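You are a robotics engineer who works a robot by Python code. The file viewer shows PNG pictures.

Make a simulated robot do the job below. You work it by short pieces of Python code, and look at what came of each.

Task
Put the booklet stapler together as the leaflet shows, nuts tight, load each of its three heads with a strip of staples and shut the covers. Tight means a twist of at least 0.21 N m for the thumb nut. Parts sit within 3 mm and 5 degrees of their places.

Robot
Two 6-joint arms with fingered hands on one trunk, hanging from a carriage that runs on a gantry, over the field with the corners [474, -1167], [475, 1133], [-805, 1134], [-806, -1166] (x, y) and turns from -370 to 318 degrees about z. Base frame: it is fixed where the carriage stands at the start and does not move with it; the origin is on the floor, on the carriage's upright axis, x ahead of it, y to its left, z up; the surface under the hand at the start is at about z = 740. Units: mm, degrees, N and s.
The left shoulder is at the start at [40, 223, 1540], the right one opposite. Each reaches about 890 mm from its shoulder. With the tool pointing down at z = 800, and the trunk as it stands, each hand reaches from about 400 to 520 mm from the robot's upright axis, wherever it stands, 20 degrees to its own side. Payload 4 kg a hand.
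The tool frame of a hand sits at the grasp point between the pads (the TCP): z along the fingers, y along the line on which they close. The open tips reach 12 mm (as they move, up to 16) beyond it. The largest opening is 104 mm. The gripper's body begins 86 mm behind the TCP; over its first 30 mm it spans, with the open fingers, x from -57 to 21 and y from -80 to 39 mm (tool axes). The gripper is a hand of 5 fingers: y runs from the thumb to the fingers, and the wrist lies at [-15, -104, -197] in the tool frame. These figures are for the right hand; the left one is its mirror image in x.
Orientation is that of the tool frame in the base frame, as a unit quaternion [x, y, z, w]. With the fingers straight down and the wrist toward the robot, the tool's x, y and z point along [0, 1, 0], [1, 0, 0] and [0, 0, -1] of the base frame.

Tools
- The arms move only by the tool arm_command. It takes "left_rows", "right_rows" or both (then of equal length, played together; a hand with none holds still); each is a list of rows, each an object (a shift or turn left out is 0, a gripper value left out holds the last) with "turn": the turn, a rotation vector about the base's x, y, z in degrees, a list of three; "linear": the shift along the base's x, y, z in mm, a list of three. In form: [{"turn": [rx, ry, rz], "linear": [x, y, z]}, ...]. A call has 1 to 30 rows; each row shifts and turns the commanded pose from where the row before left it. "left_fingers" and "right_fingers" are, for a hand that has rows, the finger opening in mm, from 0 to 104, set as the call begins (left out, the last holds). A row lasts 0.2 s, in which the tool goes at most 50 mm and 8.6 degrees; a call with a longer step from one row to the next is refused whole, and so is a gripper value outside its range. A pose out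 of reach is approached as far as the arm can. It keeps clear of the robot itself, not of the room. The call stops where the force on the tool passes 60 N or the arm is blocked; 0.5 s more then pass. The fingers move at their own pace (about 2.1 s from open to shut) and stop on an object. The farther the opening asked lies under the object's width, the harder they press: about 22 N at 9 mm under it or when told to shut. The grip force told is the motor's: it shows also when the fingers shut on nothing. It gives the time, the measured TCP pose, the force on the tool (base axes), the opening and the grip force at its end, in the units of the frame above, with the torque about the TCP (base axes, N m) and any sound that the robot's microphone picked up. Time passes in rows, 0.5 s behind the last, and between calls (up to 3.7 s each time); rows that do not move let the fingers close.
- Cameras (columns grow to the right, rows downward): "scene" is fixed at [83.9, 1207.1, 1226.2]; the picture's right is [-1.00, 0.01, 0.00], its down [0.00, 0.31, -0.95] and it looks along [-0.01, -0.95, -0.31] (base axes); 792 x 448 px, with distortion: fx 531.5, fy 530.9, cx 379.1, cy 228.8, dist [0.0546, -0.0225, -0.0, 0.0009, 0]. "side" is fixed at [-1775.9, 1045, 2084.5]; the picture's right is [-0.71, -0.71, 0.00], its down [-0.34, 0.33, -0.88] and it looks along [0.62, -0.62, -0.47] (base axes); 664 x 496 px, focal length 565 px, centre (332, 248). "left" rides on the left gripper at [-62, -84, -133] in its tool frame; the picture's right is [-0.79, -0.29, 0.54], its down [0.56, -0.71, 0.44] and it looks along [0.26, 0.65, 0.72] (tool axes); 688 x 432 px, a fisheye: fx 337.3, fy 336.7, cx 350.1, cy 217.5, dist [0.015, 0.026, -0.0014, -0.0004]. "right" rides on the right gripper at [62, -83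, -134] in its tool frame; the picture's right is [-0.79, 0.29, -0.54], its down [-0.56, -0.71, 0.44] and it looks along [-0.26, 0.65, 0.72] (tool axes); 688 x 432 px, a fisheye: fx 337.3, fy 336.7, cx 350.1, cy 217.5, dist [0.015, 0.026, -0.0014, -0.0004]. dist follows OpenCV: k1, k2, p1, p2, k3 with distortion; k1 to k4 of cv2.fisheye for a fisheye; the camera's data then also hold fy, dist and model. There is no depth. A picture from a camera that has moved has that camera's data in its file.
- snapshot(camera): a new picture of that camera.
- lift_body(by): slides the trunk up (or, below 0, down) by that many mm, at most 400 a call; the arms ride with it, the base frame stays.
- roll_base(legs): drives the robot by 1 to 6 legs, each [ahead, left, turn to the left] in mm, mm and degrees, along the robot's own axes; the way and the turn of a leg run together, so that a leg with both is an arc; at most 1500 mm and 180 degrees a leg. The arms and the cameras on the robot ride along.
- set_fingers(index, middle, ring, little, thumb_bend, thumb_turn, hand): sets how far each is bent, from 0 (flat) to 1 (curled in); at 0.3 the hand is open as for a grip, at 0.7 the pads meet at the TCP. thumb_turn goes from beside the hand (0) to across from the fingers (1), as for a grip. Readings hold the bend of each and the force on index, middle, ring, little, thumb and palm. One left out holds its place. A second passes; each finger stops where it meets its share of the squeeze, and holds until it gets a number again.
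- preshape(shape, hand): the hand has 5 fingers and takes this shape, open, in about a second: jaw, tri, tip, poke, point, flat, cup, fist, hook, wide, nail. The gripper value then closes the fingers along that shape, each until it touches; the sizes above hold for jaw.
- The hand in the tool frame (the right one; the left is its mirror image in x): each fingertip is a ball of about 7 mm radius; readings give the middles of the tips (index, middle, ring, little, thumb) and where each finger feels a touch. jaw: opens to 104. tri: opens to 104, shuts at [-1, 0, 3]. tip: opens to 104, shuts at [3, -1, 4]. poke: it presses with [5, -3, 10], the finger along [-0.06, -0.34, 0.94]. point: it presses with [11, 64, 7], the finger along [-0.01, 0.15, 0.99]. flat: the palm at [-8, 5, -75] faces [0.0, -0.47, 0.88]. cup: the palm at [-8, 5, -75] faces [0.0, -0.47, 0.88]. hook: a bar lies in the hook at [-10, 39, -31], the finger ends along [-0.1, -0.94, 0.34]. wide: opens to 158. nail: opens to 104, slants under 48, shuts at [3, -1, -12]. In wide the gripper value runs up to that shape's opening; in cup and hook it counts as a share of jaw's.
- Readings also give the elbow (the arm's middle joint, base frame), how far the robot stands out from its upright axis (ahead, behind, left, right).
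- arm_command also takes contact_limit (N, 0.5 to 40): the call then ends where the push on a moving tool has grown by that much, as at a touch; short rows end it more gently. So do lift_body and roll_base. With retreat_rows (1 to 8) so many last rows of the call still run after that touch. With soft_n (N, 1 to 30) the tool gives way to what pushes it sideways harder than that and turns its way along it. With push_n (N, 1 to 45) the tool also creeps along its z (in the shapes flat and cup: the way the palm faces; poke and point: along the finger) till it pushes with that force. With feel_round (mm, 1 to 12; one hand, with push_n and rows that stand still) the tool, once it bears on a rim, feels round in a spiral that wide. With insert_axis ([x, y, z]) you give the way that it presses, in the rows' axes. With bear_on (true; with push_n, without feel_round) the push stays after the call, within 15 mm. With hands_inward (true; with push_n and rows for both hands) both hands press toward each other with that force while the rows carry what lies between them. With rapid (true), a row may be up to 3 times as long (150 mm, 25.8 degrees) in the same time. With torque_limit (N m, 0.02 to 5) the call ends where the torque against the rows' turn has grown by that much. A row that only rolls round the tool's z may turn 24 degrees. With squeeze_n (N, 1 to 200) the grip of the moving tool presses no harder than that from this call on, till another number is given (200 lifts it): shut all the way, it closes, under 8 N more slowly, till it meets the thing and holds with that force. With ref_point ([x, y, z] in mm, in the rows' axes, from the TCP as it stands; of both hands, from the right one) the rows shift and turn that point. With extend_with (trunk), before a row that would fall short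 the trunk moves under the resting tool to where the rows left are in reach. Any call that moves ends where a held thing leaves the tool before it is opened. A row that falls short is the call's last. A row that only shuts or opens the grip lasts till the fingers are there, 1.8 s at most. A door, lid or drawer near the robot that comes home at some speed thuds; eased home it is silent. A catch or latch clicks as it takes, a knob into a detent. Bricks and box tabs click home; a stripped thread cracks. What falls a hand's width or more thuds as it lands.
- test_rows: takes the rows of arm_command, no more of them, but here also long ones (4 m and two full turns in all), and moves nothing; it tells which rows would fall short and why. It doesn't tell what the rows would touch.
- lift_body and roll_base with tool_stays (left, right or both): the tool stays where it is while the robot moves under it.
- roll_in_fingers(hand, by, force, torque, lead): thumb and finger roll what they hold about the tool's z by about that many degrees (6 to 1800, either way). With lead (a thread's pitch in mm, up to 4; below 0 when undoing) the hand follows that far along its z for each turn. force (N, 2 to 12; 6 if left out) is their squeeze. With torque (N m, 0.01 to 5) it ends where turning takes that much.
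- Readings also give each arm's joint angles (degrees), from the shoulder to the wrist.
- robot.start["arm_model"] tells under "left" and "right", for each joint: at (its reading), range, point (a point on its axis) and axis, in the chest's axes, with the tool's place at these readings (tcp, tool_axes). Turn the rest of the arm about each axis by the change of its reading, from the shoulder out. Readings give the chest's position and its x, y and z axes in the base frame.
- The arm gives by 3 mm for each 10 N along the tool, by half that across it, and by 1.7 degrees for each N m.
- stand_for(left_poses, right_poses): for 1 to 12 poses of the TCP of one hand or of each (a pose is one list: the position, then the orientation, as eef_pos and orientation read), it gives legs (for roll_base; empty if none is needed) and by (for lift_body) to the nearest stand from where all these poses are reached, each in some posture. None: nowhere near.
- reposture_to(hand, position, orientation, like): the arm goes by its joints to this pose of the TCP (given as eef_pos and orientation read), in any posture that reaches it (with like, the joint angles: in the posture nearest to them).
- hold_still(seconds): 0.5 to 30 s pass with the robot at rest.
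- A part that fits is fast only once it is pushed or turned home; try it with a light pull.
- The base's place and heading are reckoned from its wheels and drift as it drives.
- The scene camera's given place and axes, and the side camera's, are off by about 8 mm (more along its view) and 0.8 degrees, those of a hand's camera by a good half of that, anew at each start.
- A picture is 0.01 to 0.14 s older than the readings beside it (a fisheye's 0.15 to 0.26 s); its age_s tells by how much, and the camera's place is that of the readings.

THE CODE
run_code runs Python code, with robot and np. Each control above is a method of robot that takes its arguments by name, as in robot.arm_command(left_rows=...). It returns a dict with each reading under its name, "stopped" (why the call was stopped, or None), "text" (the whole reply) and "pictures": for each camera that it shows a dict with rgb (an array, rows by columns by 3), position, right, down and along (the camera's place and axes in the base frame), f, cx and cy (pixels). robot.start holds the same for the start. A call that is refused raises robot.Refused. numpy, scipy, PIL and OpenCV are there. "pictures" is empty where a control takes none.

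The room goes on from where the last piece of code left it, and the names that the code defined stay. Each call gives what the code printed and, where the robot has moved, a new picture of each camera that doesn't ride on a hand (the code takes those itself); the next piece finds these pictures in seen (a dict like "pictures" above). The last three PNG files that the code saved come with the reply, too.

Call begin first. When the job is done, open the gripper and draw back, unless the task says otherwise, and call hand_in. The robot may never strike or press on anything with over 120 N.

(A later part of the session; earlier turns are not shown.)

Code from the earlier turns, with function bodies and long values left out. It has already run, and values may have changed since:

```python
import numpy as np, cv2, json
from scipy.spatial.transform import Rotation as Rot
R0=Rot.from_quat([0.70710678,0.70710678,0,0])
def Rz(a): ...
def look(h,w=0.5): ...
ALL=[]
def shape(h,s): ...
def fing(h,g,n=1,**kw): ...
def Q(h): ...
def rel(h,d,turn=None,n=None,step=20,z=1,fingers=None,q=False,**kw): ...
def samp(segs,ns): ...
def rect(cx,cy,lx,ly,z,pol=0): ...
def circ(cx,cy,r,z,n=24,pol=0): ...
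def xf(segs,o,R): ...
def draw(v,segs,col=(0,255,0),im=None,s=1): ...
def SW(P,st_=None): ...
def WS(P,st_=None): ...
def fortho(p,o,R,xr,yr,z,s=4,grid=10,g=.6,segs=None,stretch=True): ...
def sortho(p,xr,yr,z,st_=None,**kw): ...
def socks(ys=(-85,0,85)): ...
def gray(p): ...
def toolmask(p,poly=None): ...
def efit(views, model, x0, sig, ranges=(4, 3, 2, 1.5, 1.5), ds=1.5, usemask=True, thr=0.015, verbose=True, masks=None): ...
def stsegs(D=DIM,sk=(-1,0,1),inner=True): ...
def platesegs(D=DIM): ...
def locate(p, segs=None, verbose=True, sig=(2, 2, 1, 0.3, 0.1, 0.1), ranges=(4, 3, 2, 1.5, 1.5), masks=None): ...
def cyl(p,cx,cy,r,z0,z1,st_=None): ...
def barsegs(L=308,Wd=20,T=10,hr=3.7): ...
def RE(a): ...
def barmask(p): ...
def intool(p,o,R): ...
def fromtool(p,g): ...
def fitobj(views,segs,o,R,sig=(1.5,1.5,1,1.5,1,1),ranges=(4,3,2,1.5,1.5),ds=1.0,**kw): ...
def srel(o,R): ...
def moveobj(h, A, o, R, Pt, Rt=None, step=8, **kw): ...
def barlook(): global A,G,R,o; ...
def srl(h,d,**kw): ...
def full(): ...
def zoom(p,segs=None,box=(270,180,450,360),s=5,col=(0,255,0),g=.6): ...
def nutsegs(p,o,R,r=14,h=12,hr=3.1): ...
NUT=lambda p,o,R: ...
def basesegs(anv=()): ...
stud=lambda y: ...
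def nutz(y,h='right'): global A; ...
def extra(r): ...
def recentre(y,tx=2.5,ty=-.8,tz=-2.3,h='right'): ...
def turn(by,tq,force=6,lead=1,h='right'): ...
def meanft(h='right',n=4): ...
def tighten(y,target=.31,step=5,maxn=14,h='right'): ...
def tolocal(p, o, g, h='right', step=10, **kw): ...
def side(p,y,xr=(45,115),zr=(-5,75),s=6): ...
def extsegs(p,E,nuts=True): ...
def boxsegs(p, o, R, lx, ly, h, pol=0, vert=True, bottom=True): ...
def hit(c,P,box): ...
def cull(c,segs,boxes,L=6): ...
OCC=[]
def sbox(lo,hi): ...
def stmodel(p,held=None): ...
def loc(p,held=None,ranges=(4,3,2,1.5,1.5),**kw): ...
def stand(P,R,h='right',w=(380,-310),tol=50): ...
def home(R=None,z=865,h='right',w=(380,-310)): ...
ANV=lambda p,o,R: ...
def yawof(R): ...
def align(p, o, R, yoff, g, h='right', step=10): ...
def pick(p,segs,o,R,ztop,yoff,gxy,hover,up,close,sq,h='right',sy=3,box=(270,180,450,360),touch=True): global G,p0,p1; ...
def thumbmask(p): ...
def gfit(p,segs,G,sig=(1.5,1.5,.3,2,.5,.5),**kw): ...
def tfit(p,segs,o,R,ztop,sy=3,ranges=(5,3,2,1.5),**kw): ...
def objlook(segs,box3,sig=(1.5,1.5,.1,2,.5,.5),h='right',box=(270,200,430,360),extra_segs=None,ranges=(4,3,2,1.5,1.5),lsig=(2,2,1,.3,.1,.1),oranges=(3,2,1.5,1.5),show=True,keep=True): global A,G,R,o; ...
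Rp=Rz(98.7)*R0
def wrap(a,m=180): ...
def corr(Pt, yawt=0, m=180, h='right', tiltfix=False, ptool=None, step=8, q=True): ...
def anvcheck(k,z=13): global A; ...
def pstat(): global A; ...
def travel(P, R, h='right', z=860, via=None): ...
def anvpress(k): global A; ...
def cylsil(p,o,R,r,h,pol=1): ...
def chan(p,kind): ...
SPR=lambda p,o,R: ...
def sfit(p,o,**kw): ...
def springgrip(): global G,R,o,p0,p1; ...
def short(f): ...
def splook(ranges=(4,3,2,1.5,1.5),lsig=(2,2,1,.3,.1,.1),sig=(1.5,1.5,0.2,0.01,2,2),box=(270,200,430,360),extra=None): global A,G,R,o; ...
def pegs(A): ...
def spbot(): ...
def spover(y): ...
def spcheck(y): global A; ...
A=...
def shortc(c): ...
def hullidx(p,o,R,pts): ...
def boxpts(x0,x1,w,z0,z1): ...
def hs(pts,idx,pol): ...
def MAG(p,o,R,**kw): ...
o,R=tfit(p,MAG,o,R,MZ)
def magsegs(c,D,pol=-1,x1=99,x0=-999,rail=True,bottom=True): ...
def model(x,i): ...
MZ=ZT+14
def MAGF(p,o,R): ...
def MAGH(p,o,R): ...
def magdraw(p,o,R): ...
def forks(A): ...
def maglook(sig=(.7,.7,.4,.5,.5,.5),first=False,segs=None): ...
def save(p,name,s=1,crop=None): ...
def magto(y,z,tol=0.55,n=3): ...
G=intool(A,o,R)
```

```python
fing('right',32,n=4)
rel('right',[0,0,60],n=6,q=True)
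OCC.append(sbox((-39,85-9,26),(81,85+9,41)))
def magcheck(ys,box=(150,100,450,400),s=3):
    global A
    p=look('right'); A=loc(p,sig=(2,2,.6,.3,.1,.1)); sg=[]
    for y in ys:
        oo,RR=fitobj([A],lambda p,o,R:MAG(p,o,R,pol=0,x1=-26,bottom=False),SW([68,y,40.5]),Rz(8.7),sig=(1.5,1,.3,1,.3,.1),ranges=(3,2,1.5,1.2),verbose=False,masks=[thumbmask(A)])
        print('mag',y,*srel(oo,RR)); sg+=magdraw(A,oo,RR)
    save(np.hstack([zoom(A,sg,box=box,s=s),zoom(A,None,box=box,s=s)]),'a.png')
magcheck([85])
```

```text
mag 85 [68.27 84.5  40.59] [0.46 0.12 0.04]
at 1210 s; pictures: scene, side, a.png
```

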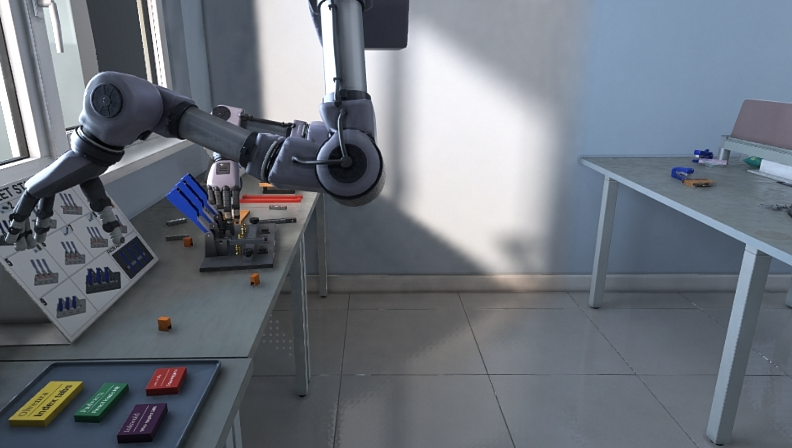

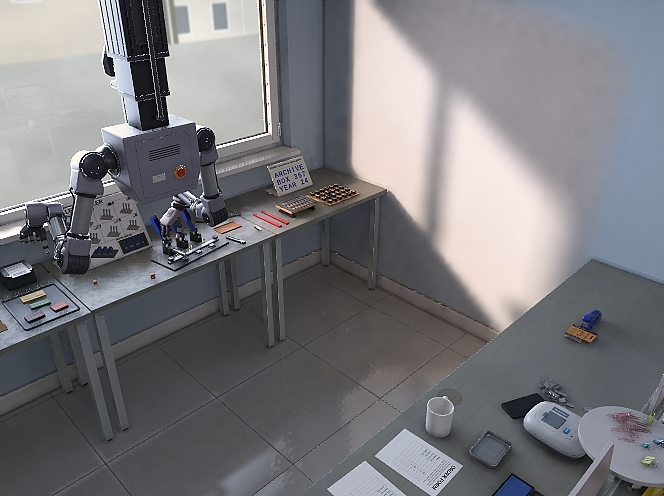

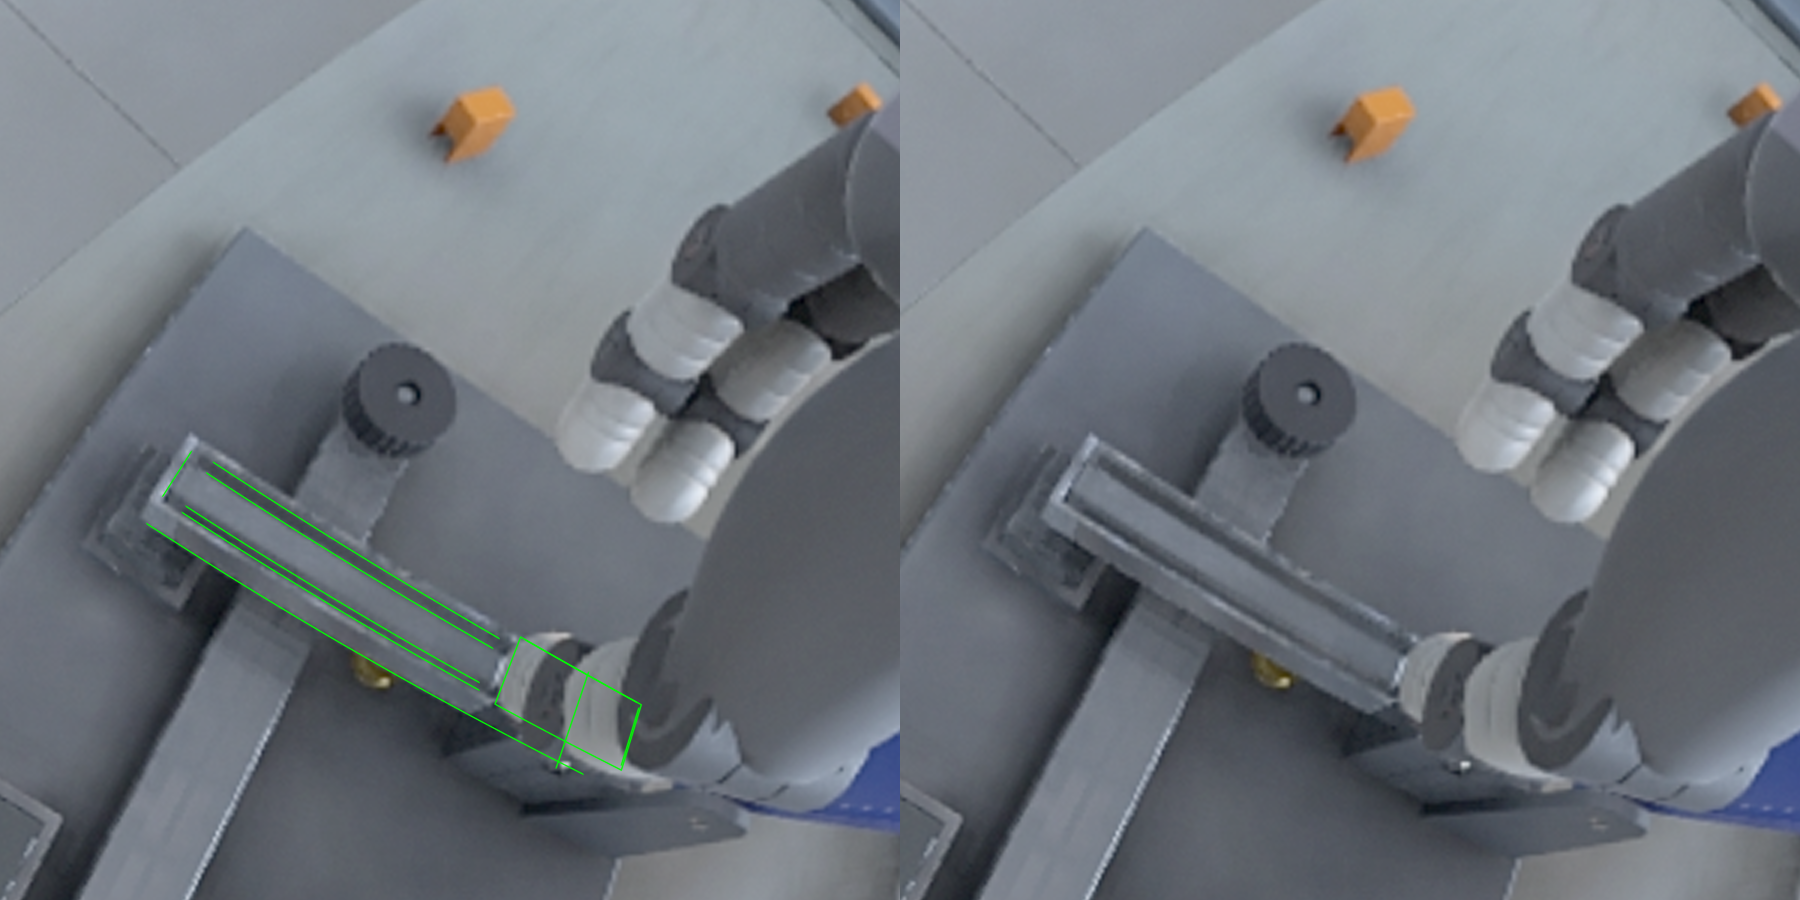

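```python
fing('right',36,squeeze_n=14)
o=np.array([341.8,-428.5,MZ]); R=Rz(-168)
P=o+R.apply([-20,0,0])
travel([P[0],P[1],815],Rz(-78)*R0)
p=look('right'); o,R=tfit(p,MAG,o,R,MZ,ranges=(6,4,3,2,1.5,1.2)); print(o,yawof(R),intool(p,o,R)[0])
save(zoom(p,magdraw(p,o,R),box=(140,140,440,380),s=4),'a.png')
```

```text
base [-54.1, -15.7, 0.0] None
right pos [ 363.  -422.9  816.9] rpy [ -0.23   0.02 -78.07] F [0.5, -0.1, 0.6] T [-0.01, 0.01, 0.01] gap 35.5 gf 0.0 ff [0.1, 0.1, 0.0, 0.0, 0.1, 0.1] stop None
[ 341.6  -429.31  752.88] -168.40664122155766 [-22.13   1.9   64.17]
at 1221 s; pictures: scene, side, a.png
```

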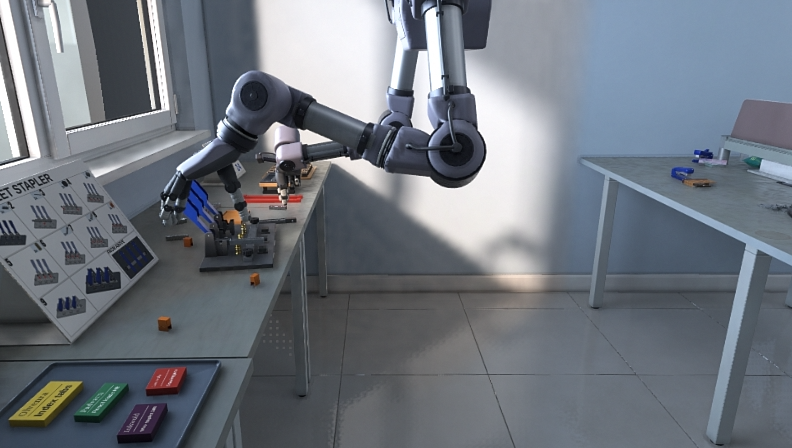

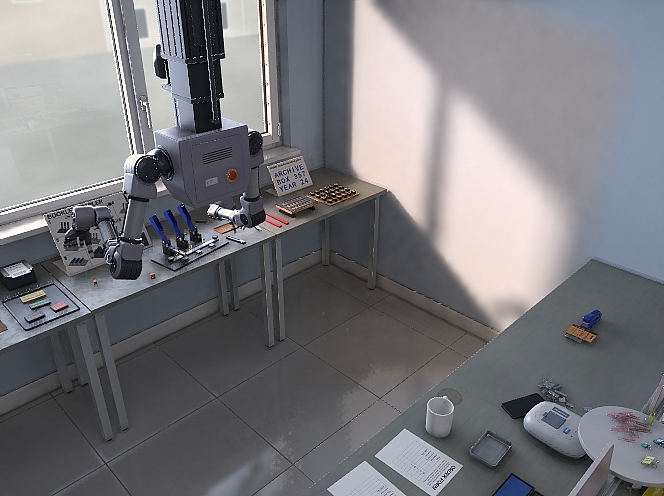

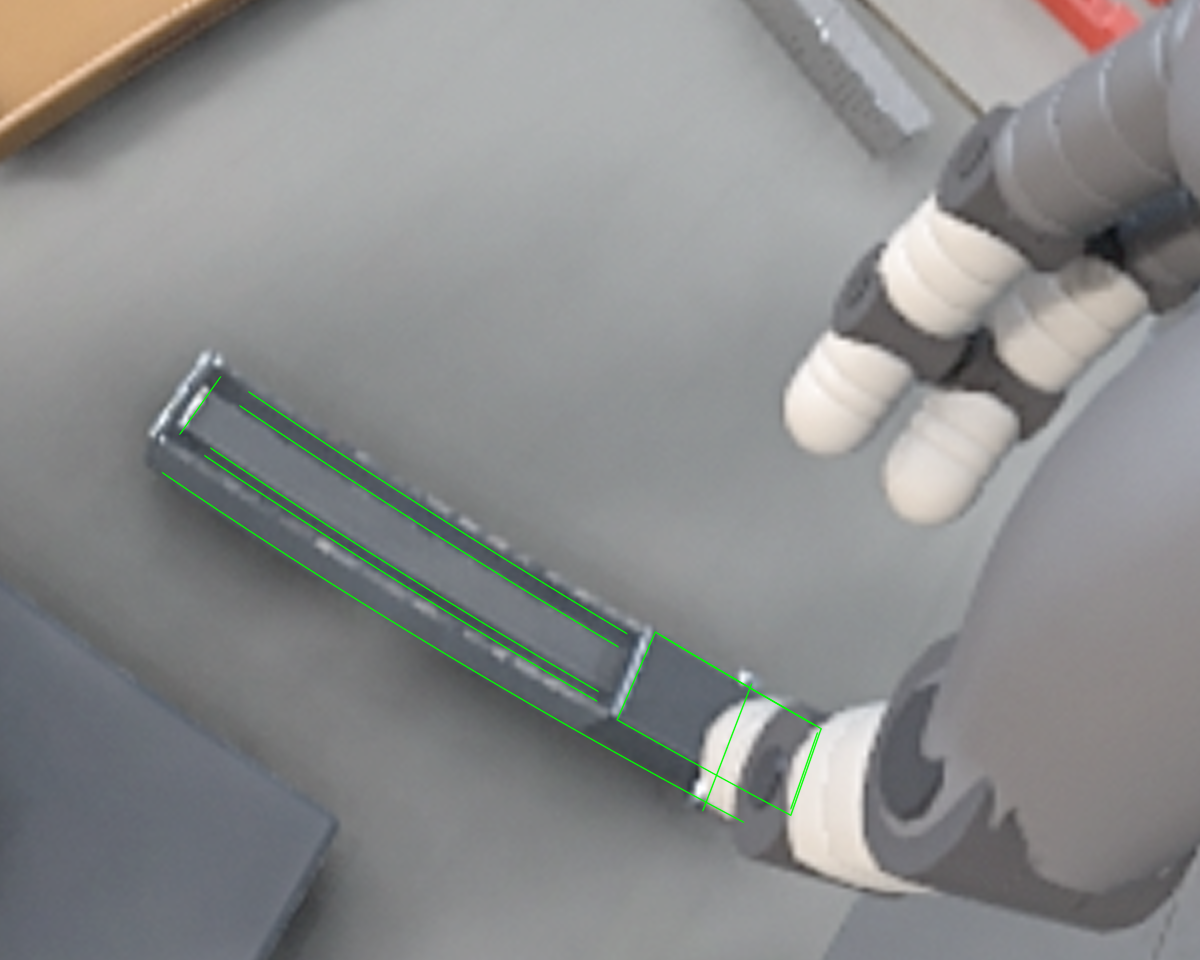

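```python
pick(p,MAGF,o,R,MZ,90,(-39.5,-1.2),20,1.0,0,14,box=(190,160,390,350))
p0,p1=ALL[-2],ALL[-1]
```

```text
hover [ 340.94 -429.74  752.85] -167.7244823646558 [-38.08  -0.82  18.79]
  >> stopped in row 11 (right hand): the force on the tool changed by as much as was asked; the commanded pose now lies on the row's line, as far along as the tool got
right pos [ 381.8 -423.5  751.4] rpy [  0.33  -0.15 -77.6 ] F [0.3, 0.4, 0.0] T [0.01, 0.01, 0.01] gap 36.4 gf 0.1 ff [0.2, 0.1, 0.1, 0.0, 0.2, 0.0] stop stopped in row 11 (right hand): the force on the tool changed by as much as was asked; the commanded pose now lies on the row's line, as far along as the tool got
right pos [ 380.8 -422.2  752.2] rpy [  0.33  -0.15 -77.6 ] F [0.1, 0.4, -0.4] T [-0.03, 0.0, 0.02] gap 12.3 gf 13.8 ff [5.9, 4.6, 0.0, 0.0, 10.1, 0.0] stop None
gripped [-40.43  -2.59  -1.  ] -0.8897893440995688 [[6.5, 12.3, 4.4], [-10.3, 12.5, 4.1], [-26.3, -7.1, -61.5], [-42.6, -9.5, -66.2], [0.4, -14.8, 2.8]]
right pos [ 379.9 -422.3  782.7] rpy [  0.33  -0.15 -77.48] F [0.5, 0.8, -1.3] T [0.0, -0.05, -0.05] gap 11.7 gf 14.2 ff [7.1, 6.4, 0.0, 0.0, 13.8, 0.0] stop None
lifted [-40.36  -2.88  -0.95] [-169.04   -0.54    0.74] [7.1, 6.4, 0.1, 0.0, 13.8, 0.1]
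at 1231 s; pictures: scene, side, a.png
```

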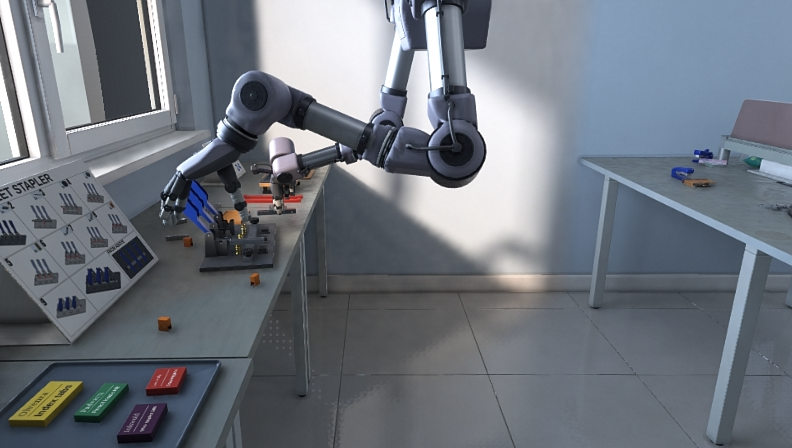

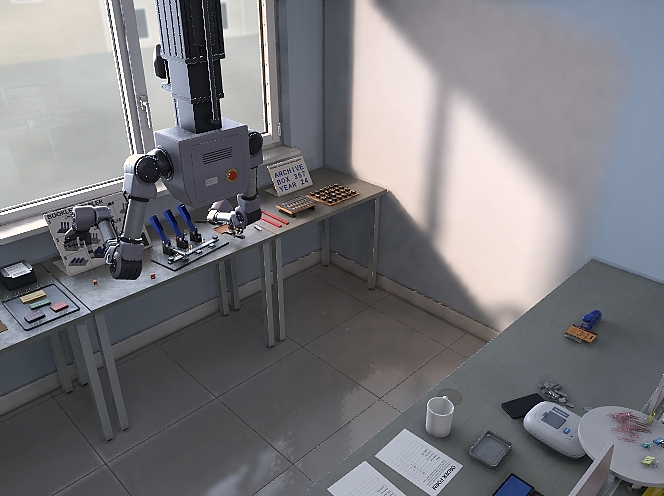

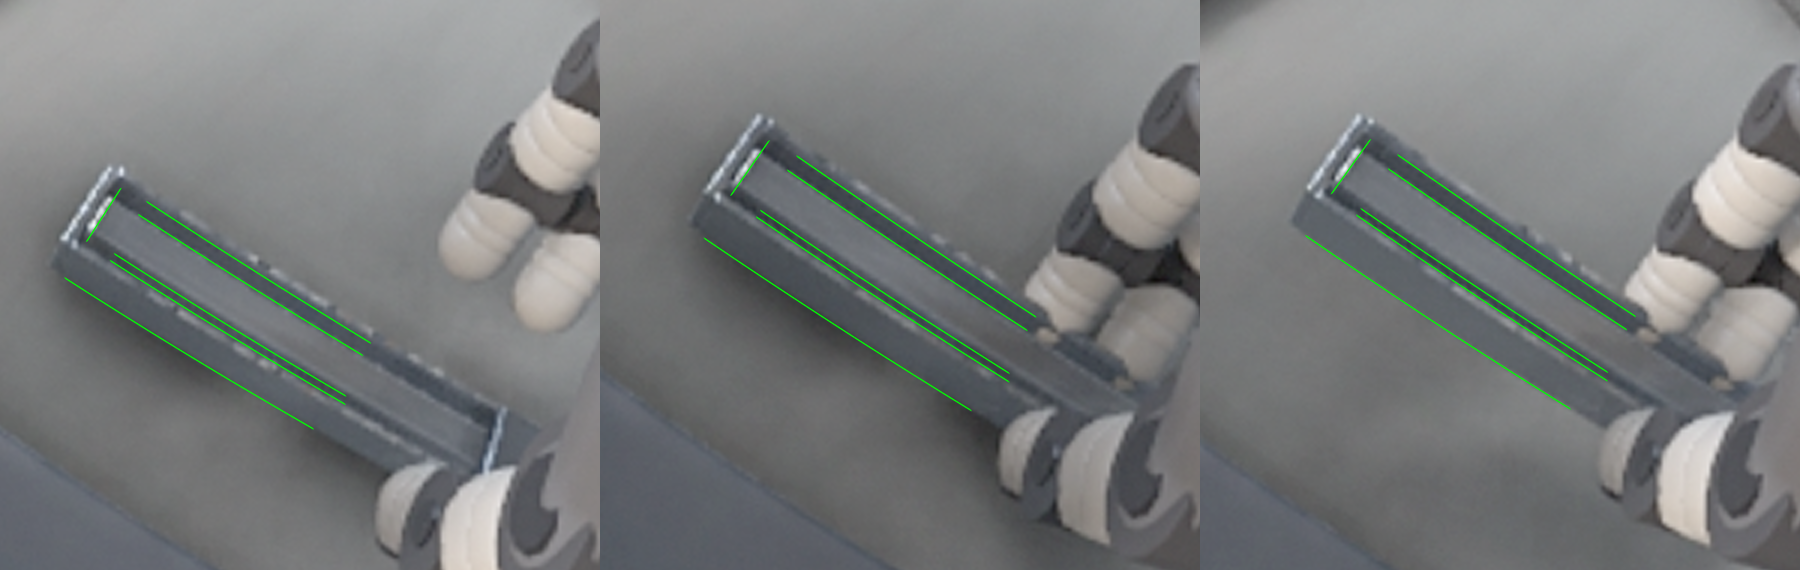

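```python
G=(np.array([-37.5,G[0][1],-0.4]),G[1])
travel(SW([30.5,0,85]),Rp)
maglook(first=True,sig=(1.5,1,.4,1,.7,.7)); G=intool(A,o,R)
```

```text
base [99.5, -12.4, 0.1] None
right pos [ 447.5 -187.9  835.7] rpy [ 0.12  0.11 98.83] F [-0.1, 0.2, -0.2] T [0.04, 0.0, -0.01] gap 11.1 gf 13.8 ff [6.4, 6.9, 0.0, 0.1, 13.2, 0.0] stop None
obj [68.59 -3.88 83.52] [-1.82 -1.2   0.63] in tool [-37.64  -3.6   -0.21] corr [-1.95  0.05  1.46 -0.09] F [-0.08, -0.2, -0.48] ff [6.4, 6.8, 0.0, 0.0, 13.3, 0.0]
at 1242 s; pictures: scene, side, a.png
```

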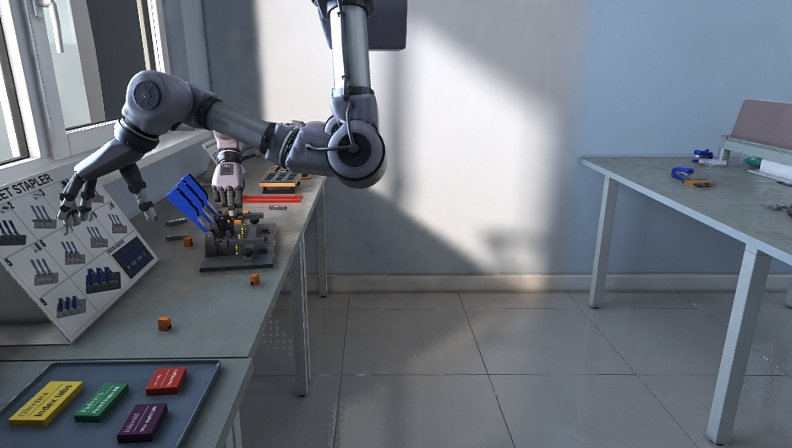

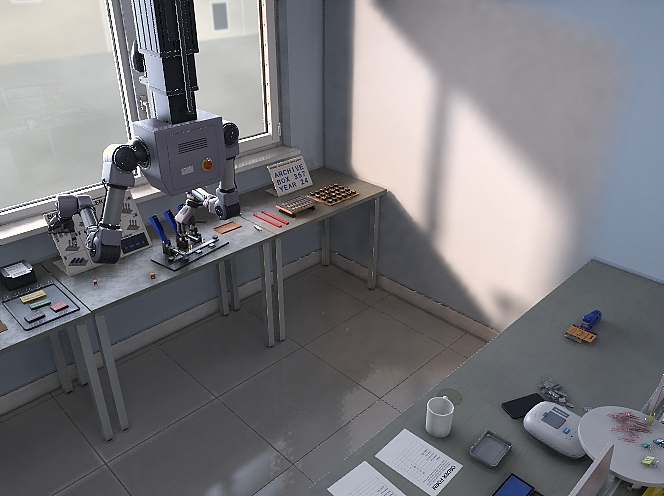

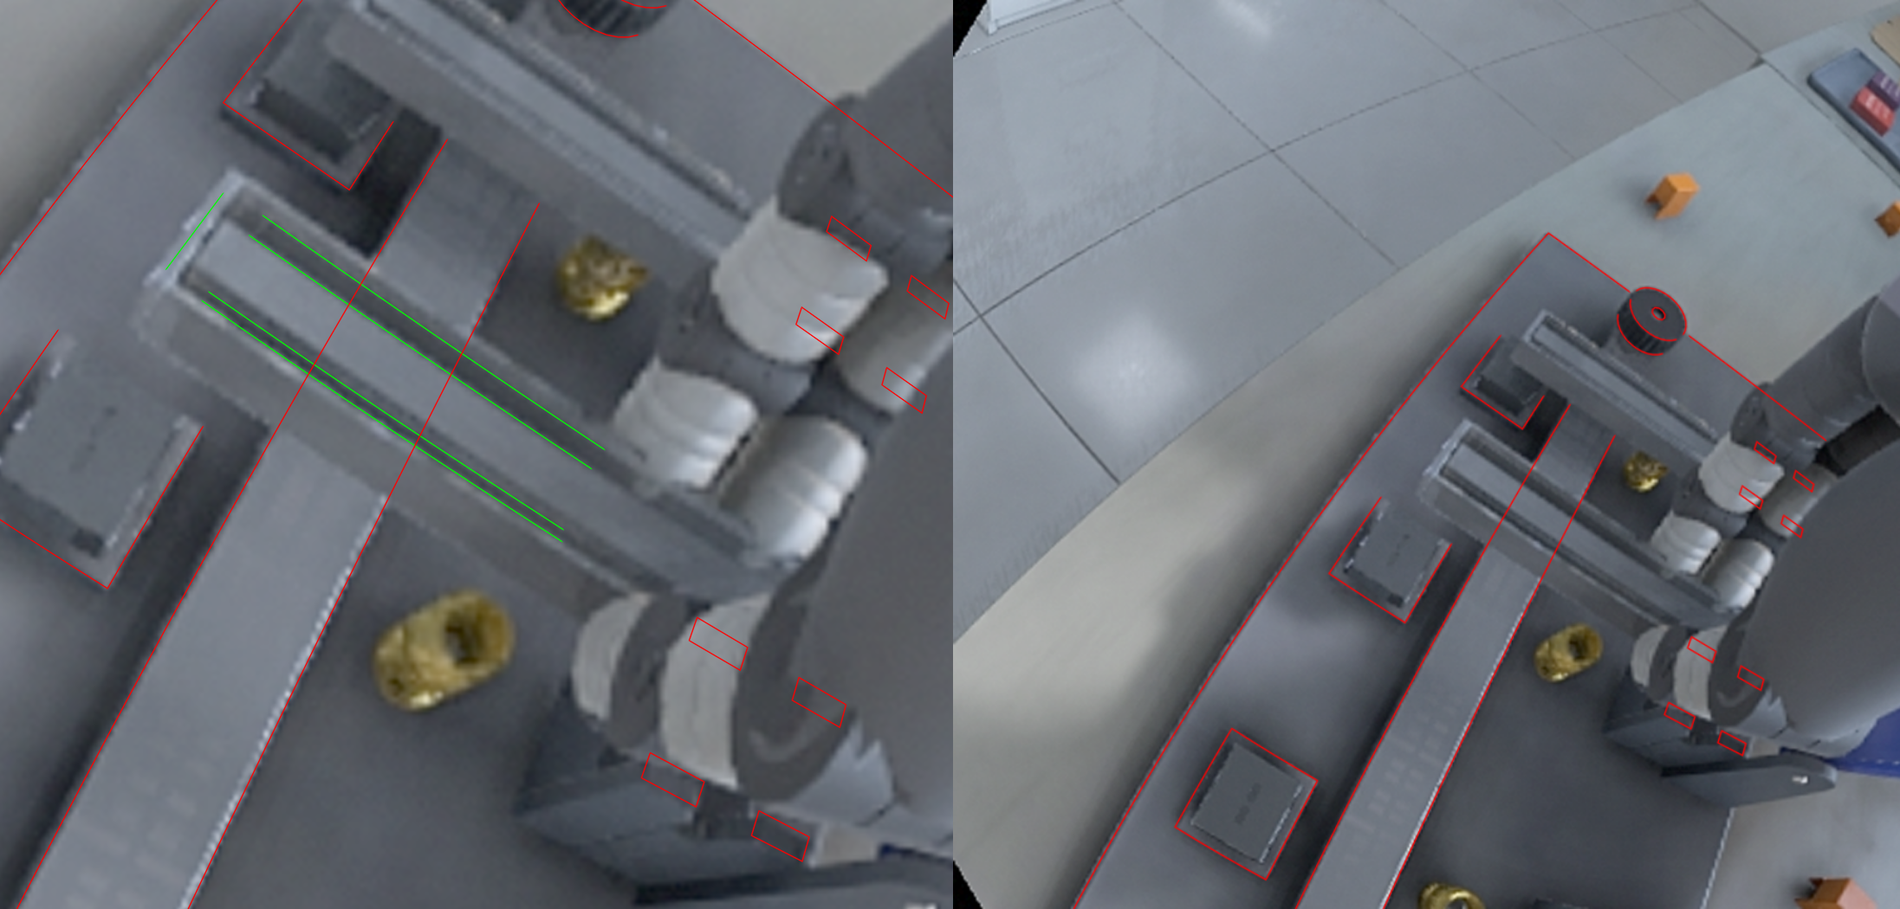

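```python
G=(np.array([-38.9,G[0][1],G[0][2]]),G[1])
maglook(sig=(.5,1,.4,1,.7,.7)); G=intool(A,o,R)
magto(0,59.5)
```

```text
obj [69.69 -3.76 84.13] [-1.9  -1.14  0.49] in tool [-38.83  -3.58  -0.14] corr [-1.84 -0.11  0.75  0.  ] F [-0.02, -0.16, -0.87] ff [6.4, 6.7, 0.1, 0.0, 13.2, 0.1]
obj [67.72  0.28 59.04] [-0.37 -1.47  0.43] in tool [-38.78  -3.49  -0.04] corr [-2.13 -0.07 -0.88  0.08] F [-0.11, -0.17, -0.42] ff [6.4, 6.8, 0.0, 0.0, 13.2, 0.0]
at 1244 s; pictures: scene, side, a.png
```

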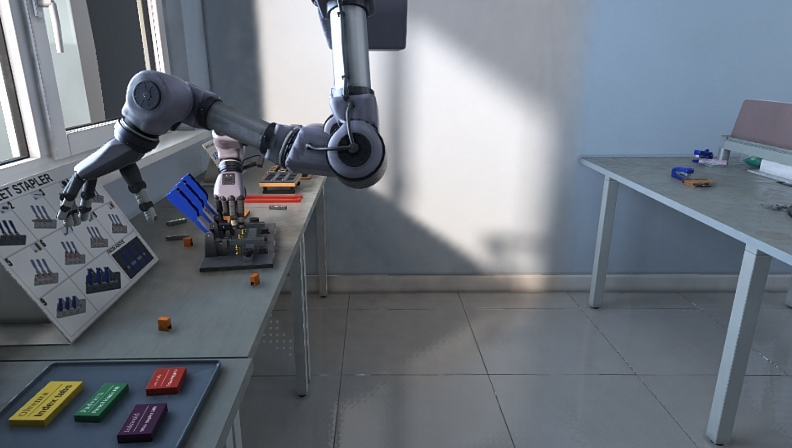

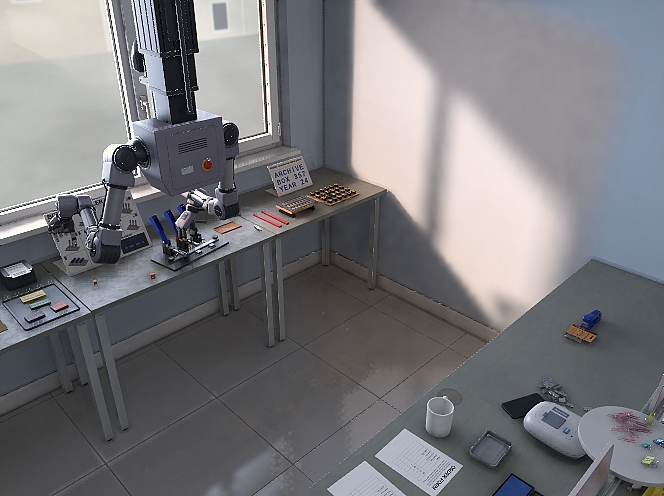

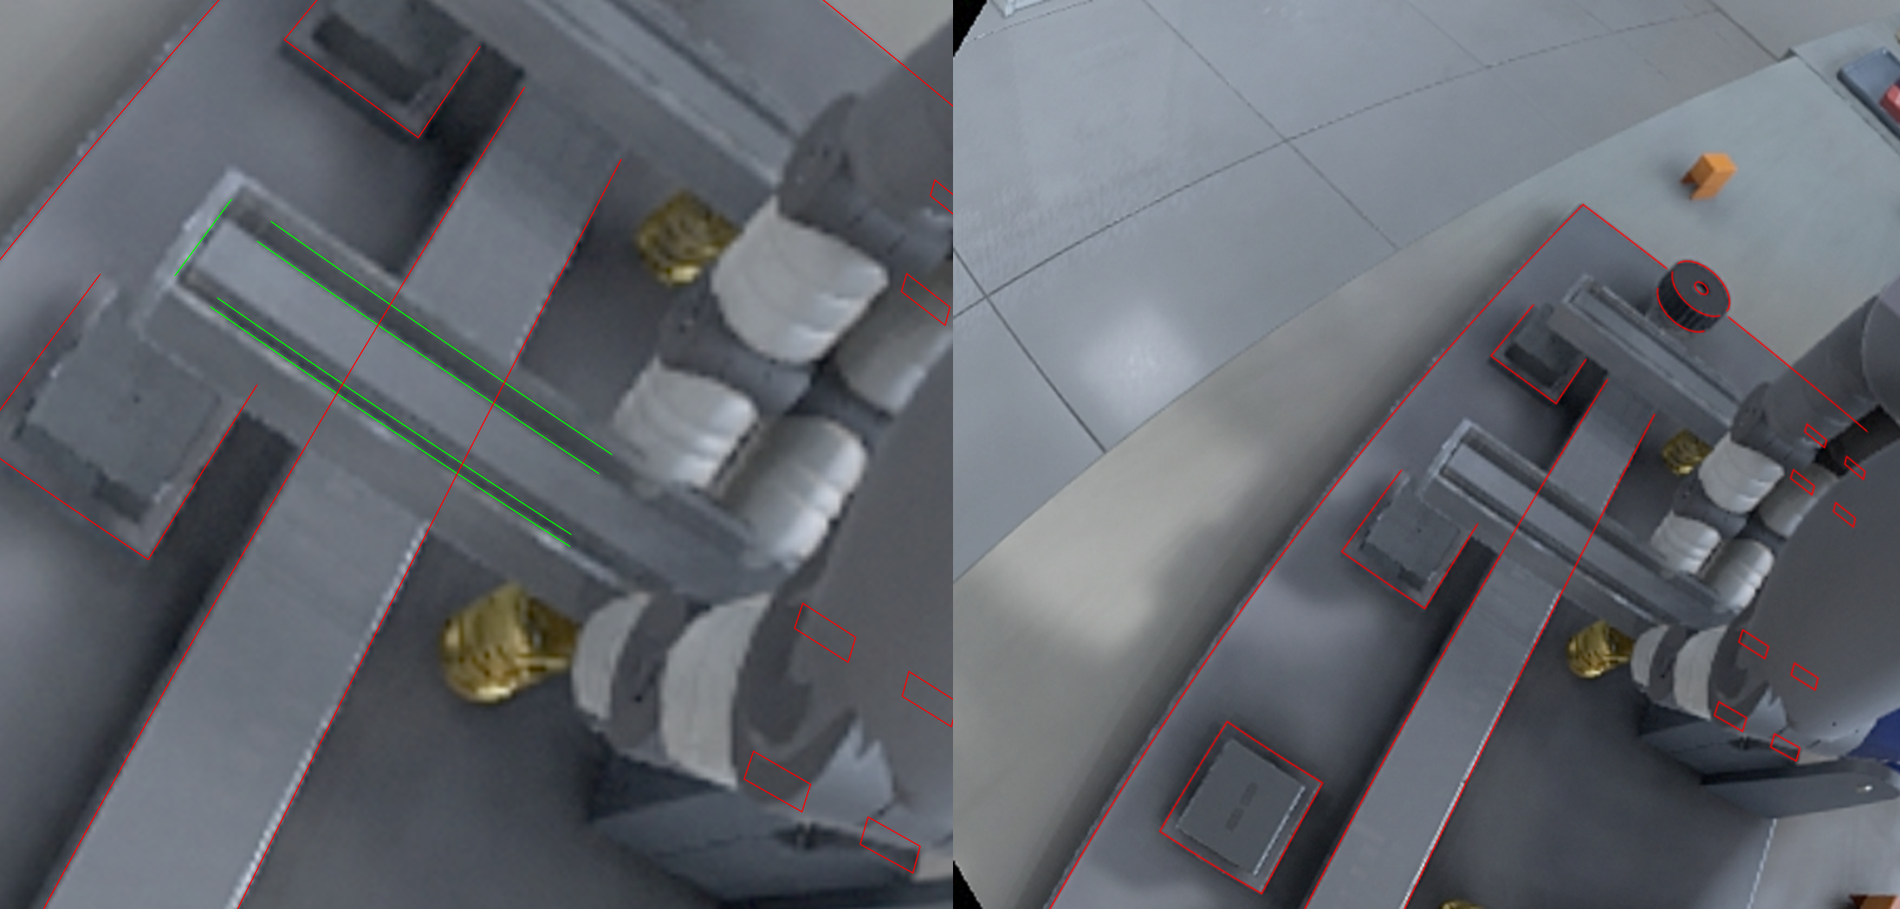

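```python
srl('right',[0,-0.4,-22],n=16,contact_limit=2.5)
maglook()
```

```text
>> stopped in row 6 (right hand): the force on the tool changed by as much as was asked; the commanded pose now lies on the row's line, as far along as the tool got
right pos [ 445.9 -184.9  804.5] rpy [ -0.23   0.02 100.44] F [0.3, 0.1, 1.0] T [0.03, -0.04, 0.04] gap 11.0 gf 13.9 ff [6.1, 7.4, 0.0, 0.0, 13.4, 0.0] stop stopped in row 6 (right hand): the force on the tool changed by as much as was asked; the commanded pose now lies on the row's line, as far along as the tool got
obj [67.22 -0.98 54.3 ] [-0.95 -1.26  0.4 ] in tool [-38.74  -4.8    0.24] corr [-0.62  0.45 -0.92  0.08] F [-0.23, 0.22, 0.57] ff [6.5, 7.2, 0.1, 0.0, 13.4, 0.0]
at 1246 s; pictures: scene, side, a.png
```

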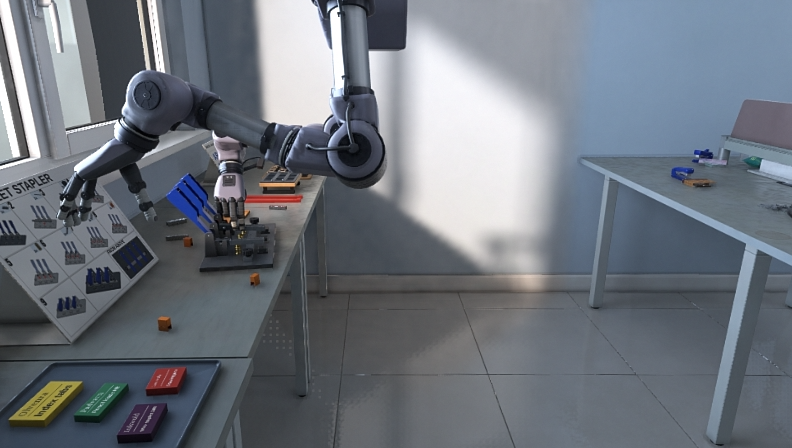

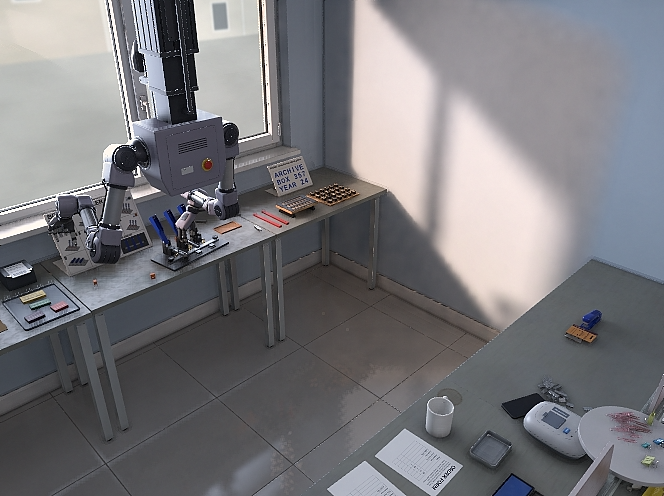

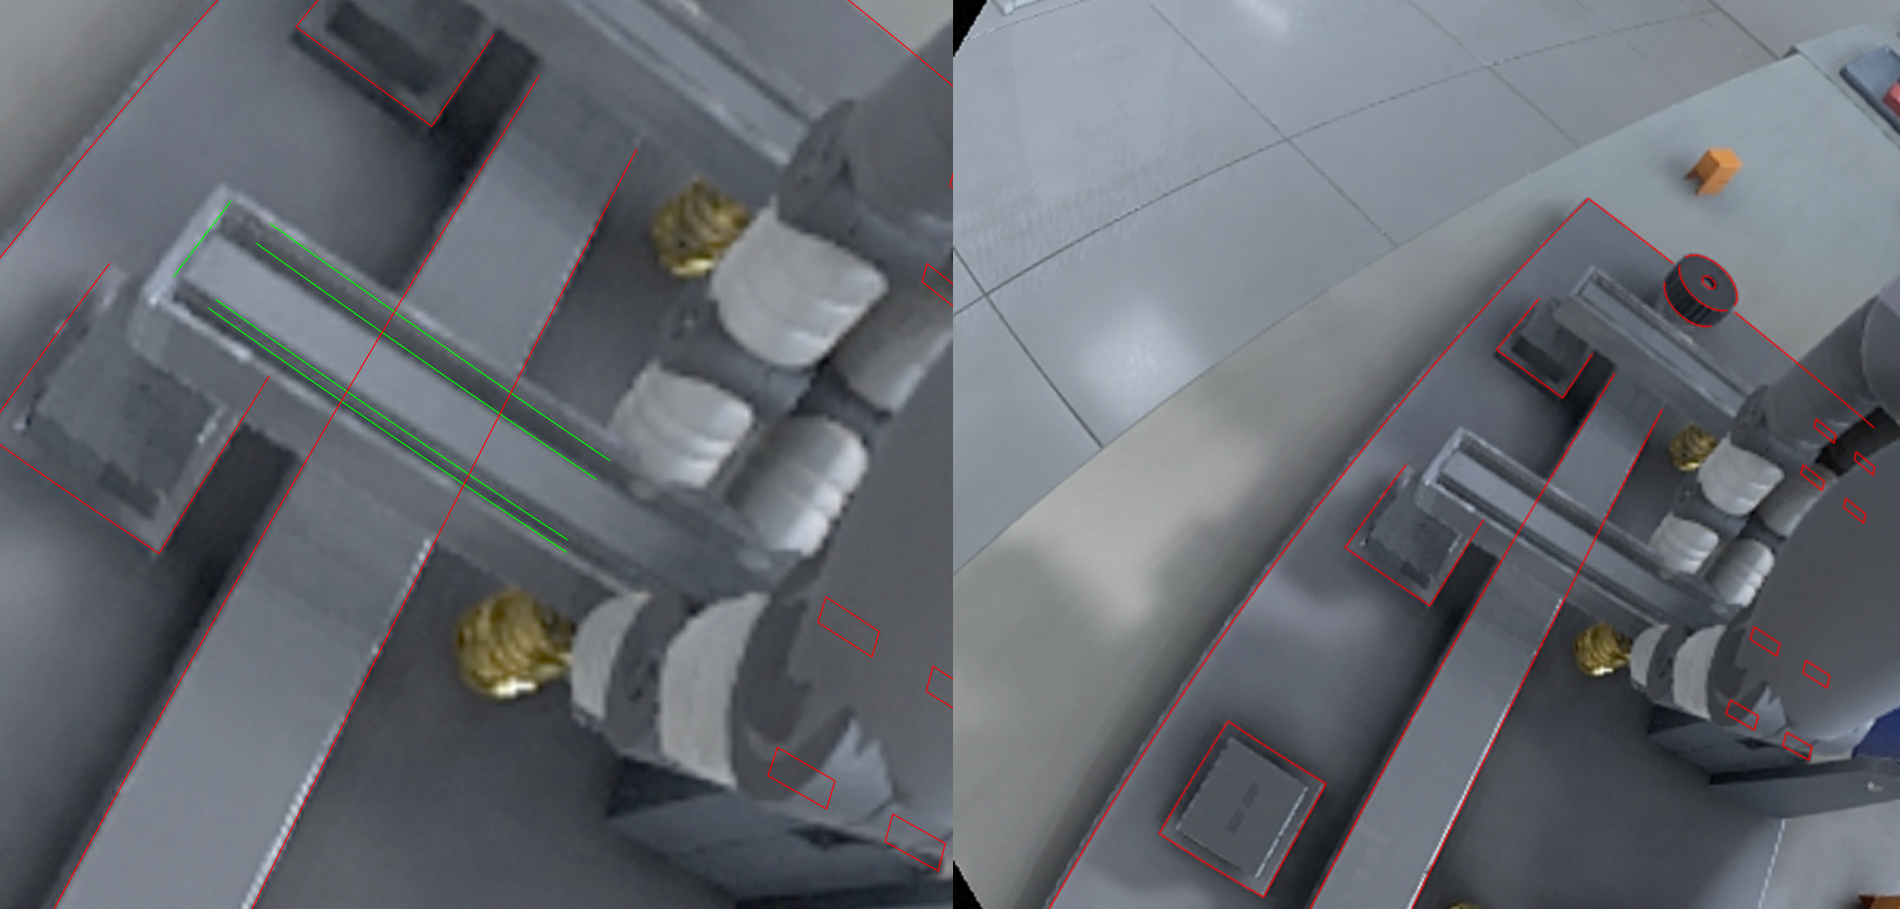

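```python
print('tcp at touch',WS(A['tcp']))
srl('right',[0,0,4],n=2,q=True)
maglook(sig=(.5,1.5,.4,1.5,2,.7)); maglook(sig=(.5,1.5,.4,1.5,2,.7))
print(WS(A['tcp']))
def magy():
    g=intool(A,o,R); ax=g[1].apply([1,0,0]); return (g[0]-ax*g[0][0]/ax[0])
print('vision at tcp',magy())
T=np.array([v['tips'] for v in ALL[-8:]]); print(T[:,[0,1,4],1].round(1)); print(T[:,[0,1,4],2].round(1))
```

```text
tcp at touch [28.36  2.7  54.42]
obj [66.95  0.62 57.79] [-0.53 -2.25  0.35] in tool [-38.56  -3.21   0.2 ] corr [-1.08  0.33 -0.56  0.09] F [-0.09, -0.16, -0.86] ff [6.7, 6.5, 0.0, 0.0, 13.4, 0.0]
obj [67.29  1.13 57.71] [-0.11 -2.84  0.71] in tool [-38.79  -2.69   0.2 ] corr [-1.2   0.32 -0.52 -0.13] F [0.09, -0.35, -0.64] ff [6.4, 7.2, 0.0, 0.0, 13.6, 0.0]
[28.44  2.71 57.82]
vision at tcp [ 0.   -1.5   2.04]
[[ 12.3  12.5 -14.8]
 [ 12.3  12.5 -14.8]
 [ 10.7  10.9 -16.2]
 [ 10.7  10.9 -16.2]
 [ 10.7  10.9 -16.2]
 [ 10.7  10.9 -16.2]
 [ 10.7  10.9 -16.2]
 [ 10.7  10.9 -15.5]]
[[4.4 4.1 2.8]
 [4.4 4.1 2.8]
 [3.5 3.8 3.4]
 [3.5 3.8 3.4]
 [3.5 3.8 3.4]
 [3.5 3.8 3.4]
 [3.5 3.8 3.4]
 [3.5 3.8 2.5]]
at 1248 s; pictures: scene, side, a.png
```

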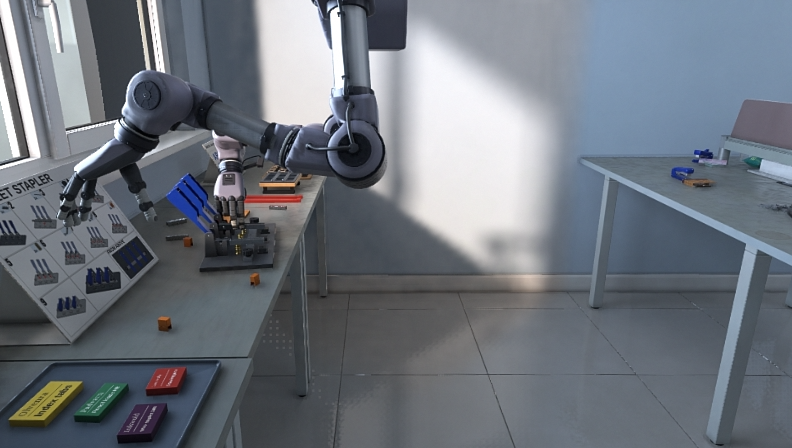

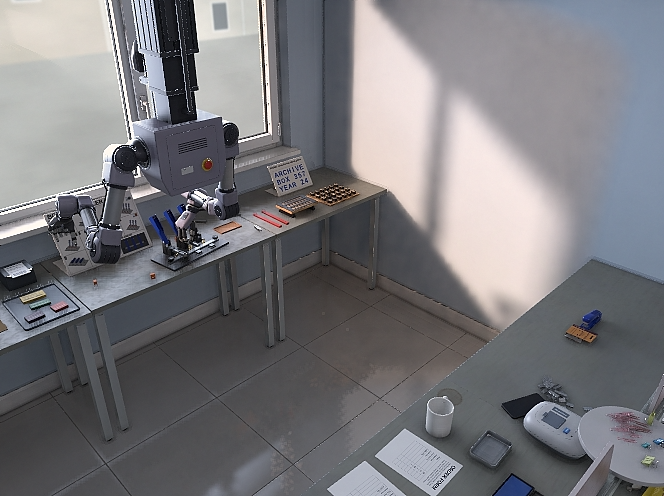

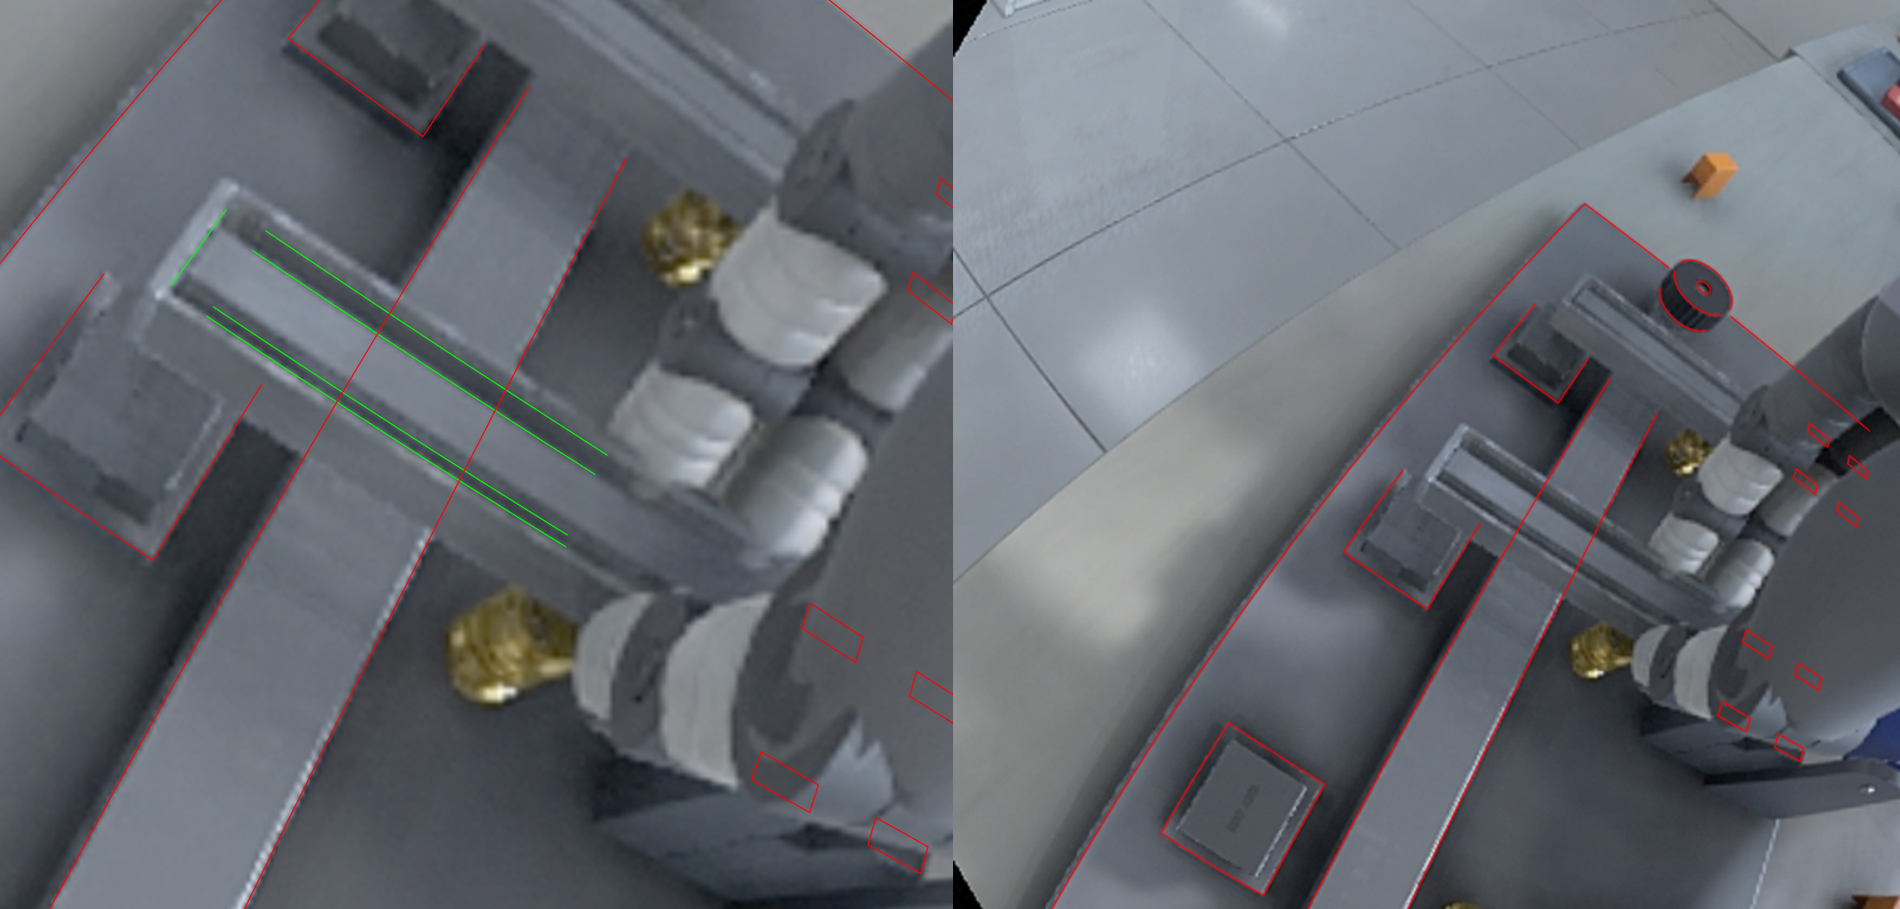

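```python
def pivot(dstap,turn_stap,ref,n=2,**kw):
    "shift (stapler axes) and turn (stapler axes, deg) about world point ref"
    t=Rz(8.7).apply(turn_stap); dR=Rot.from_rotvec(t,degrees=True)
    d=Rz(8.7).apply(dstap)+(ref+dR.apply(A['tcp']-ref)-A['tcp'])
    return rel('right',d,turn=t,n=n,q=True,**kw)
G=intool(A,o,R)
pivot([0.7,-1.1,1.0],[0,2.0,0.4],o)
maglook(sig=(.5,1,.4,1,.5,.5)); print(WS(A['tcp']))
srl('right',[0,0,-22],n=16,contact_limit=2.2)
maglook(sig=(.5,1,.4,1,.5,.5)); print(WS(A['tcp']))
```

```text
obj [68.11  0.79 58.57] [ 0.92 -0.59  1.35] in tool [-38.87  -2.29   0.15] corr [-1.13  0.38 -0.03 -0.04] F [-0.07, 0.1, -0.45] ff [6.5, 7.2, 0.0, 0.1, 13.5, 0.0]
[29.22  1.62 60.23]
  >> heard: snap
  >> stopped in row 16 (right hand): the force on the tool changed by as much as was asked; the commanded pose now lies on the row's line, as far along as the tool got
right pos [ 447.4 -187.8  792. ] rpy [  2.16  -0.32 100.79] F [0.0, -0.2, 1.0] T [0.03, 0.01, 0.02] gap 11.0 gf 13.8 ff [7.3, 6.7, 0.1, 0.0, 14.4, 0.0] stop stopped in row 16 (right hand): the force on the tool changed by as much as was asked; the commanded pose now lies on the row's line, as far along as the tool got
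obj [67.74 -0.02 39.66] [-0.19 -0.39  1.58] in tool [-38.46  -2.8    0.21] corr [-0.19 -1.35 -0.34 -0.05] F [0.53, -0.06, 0.95] ff [7.2, 6.7, 0.0, 0.1, 14.2, 0.1]
[29.23  1.34 41.34]
at 1254 s; pictures: scene, side, a.png
```

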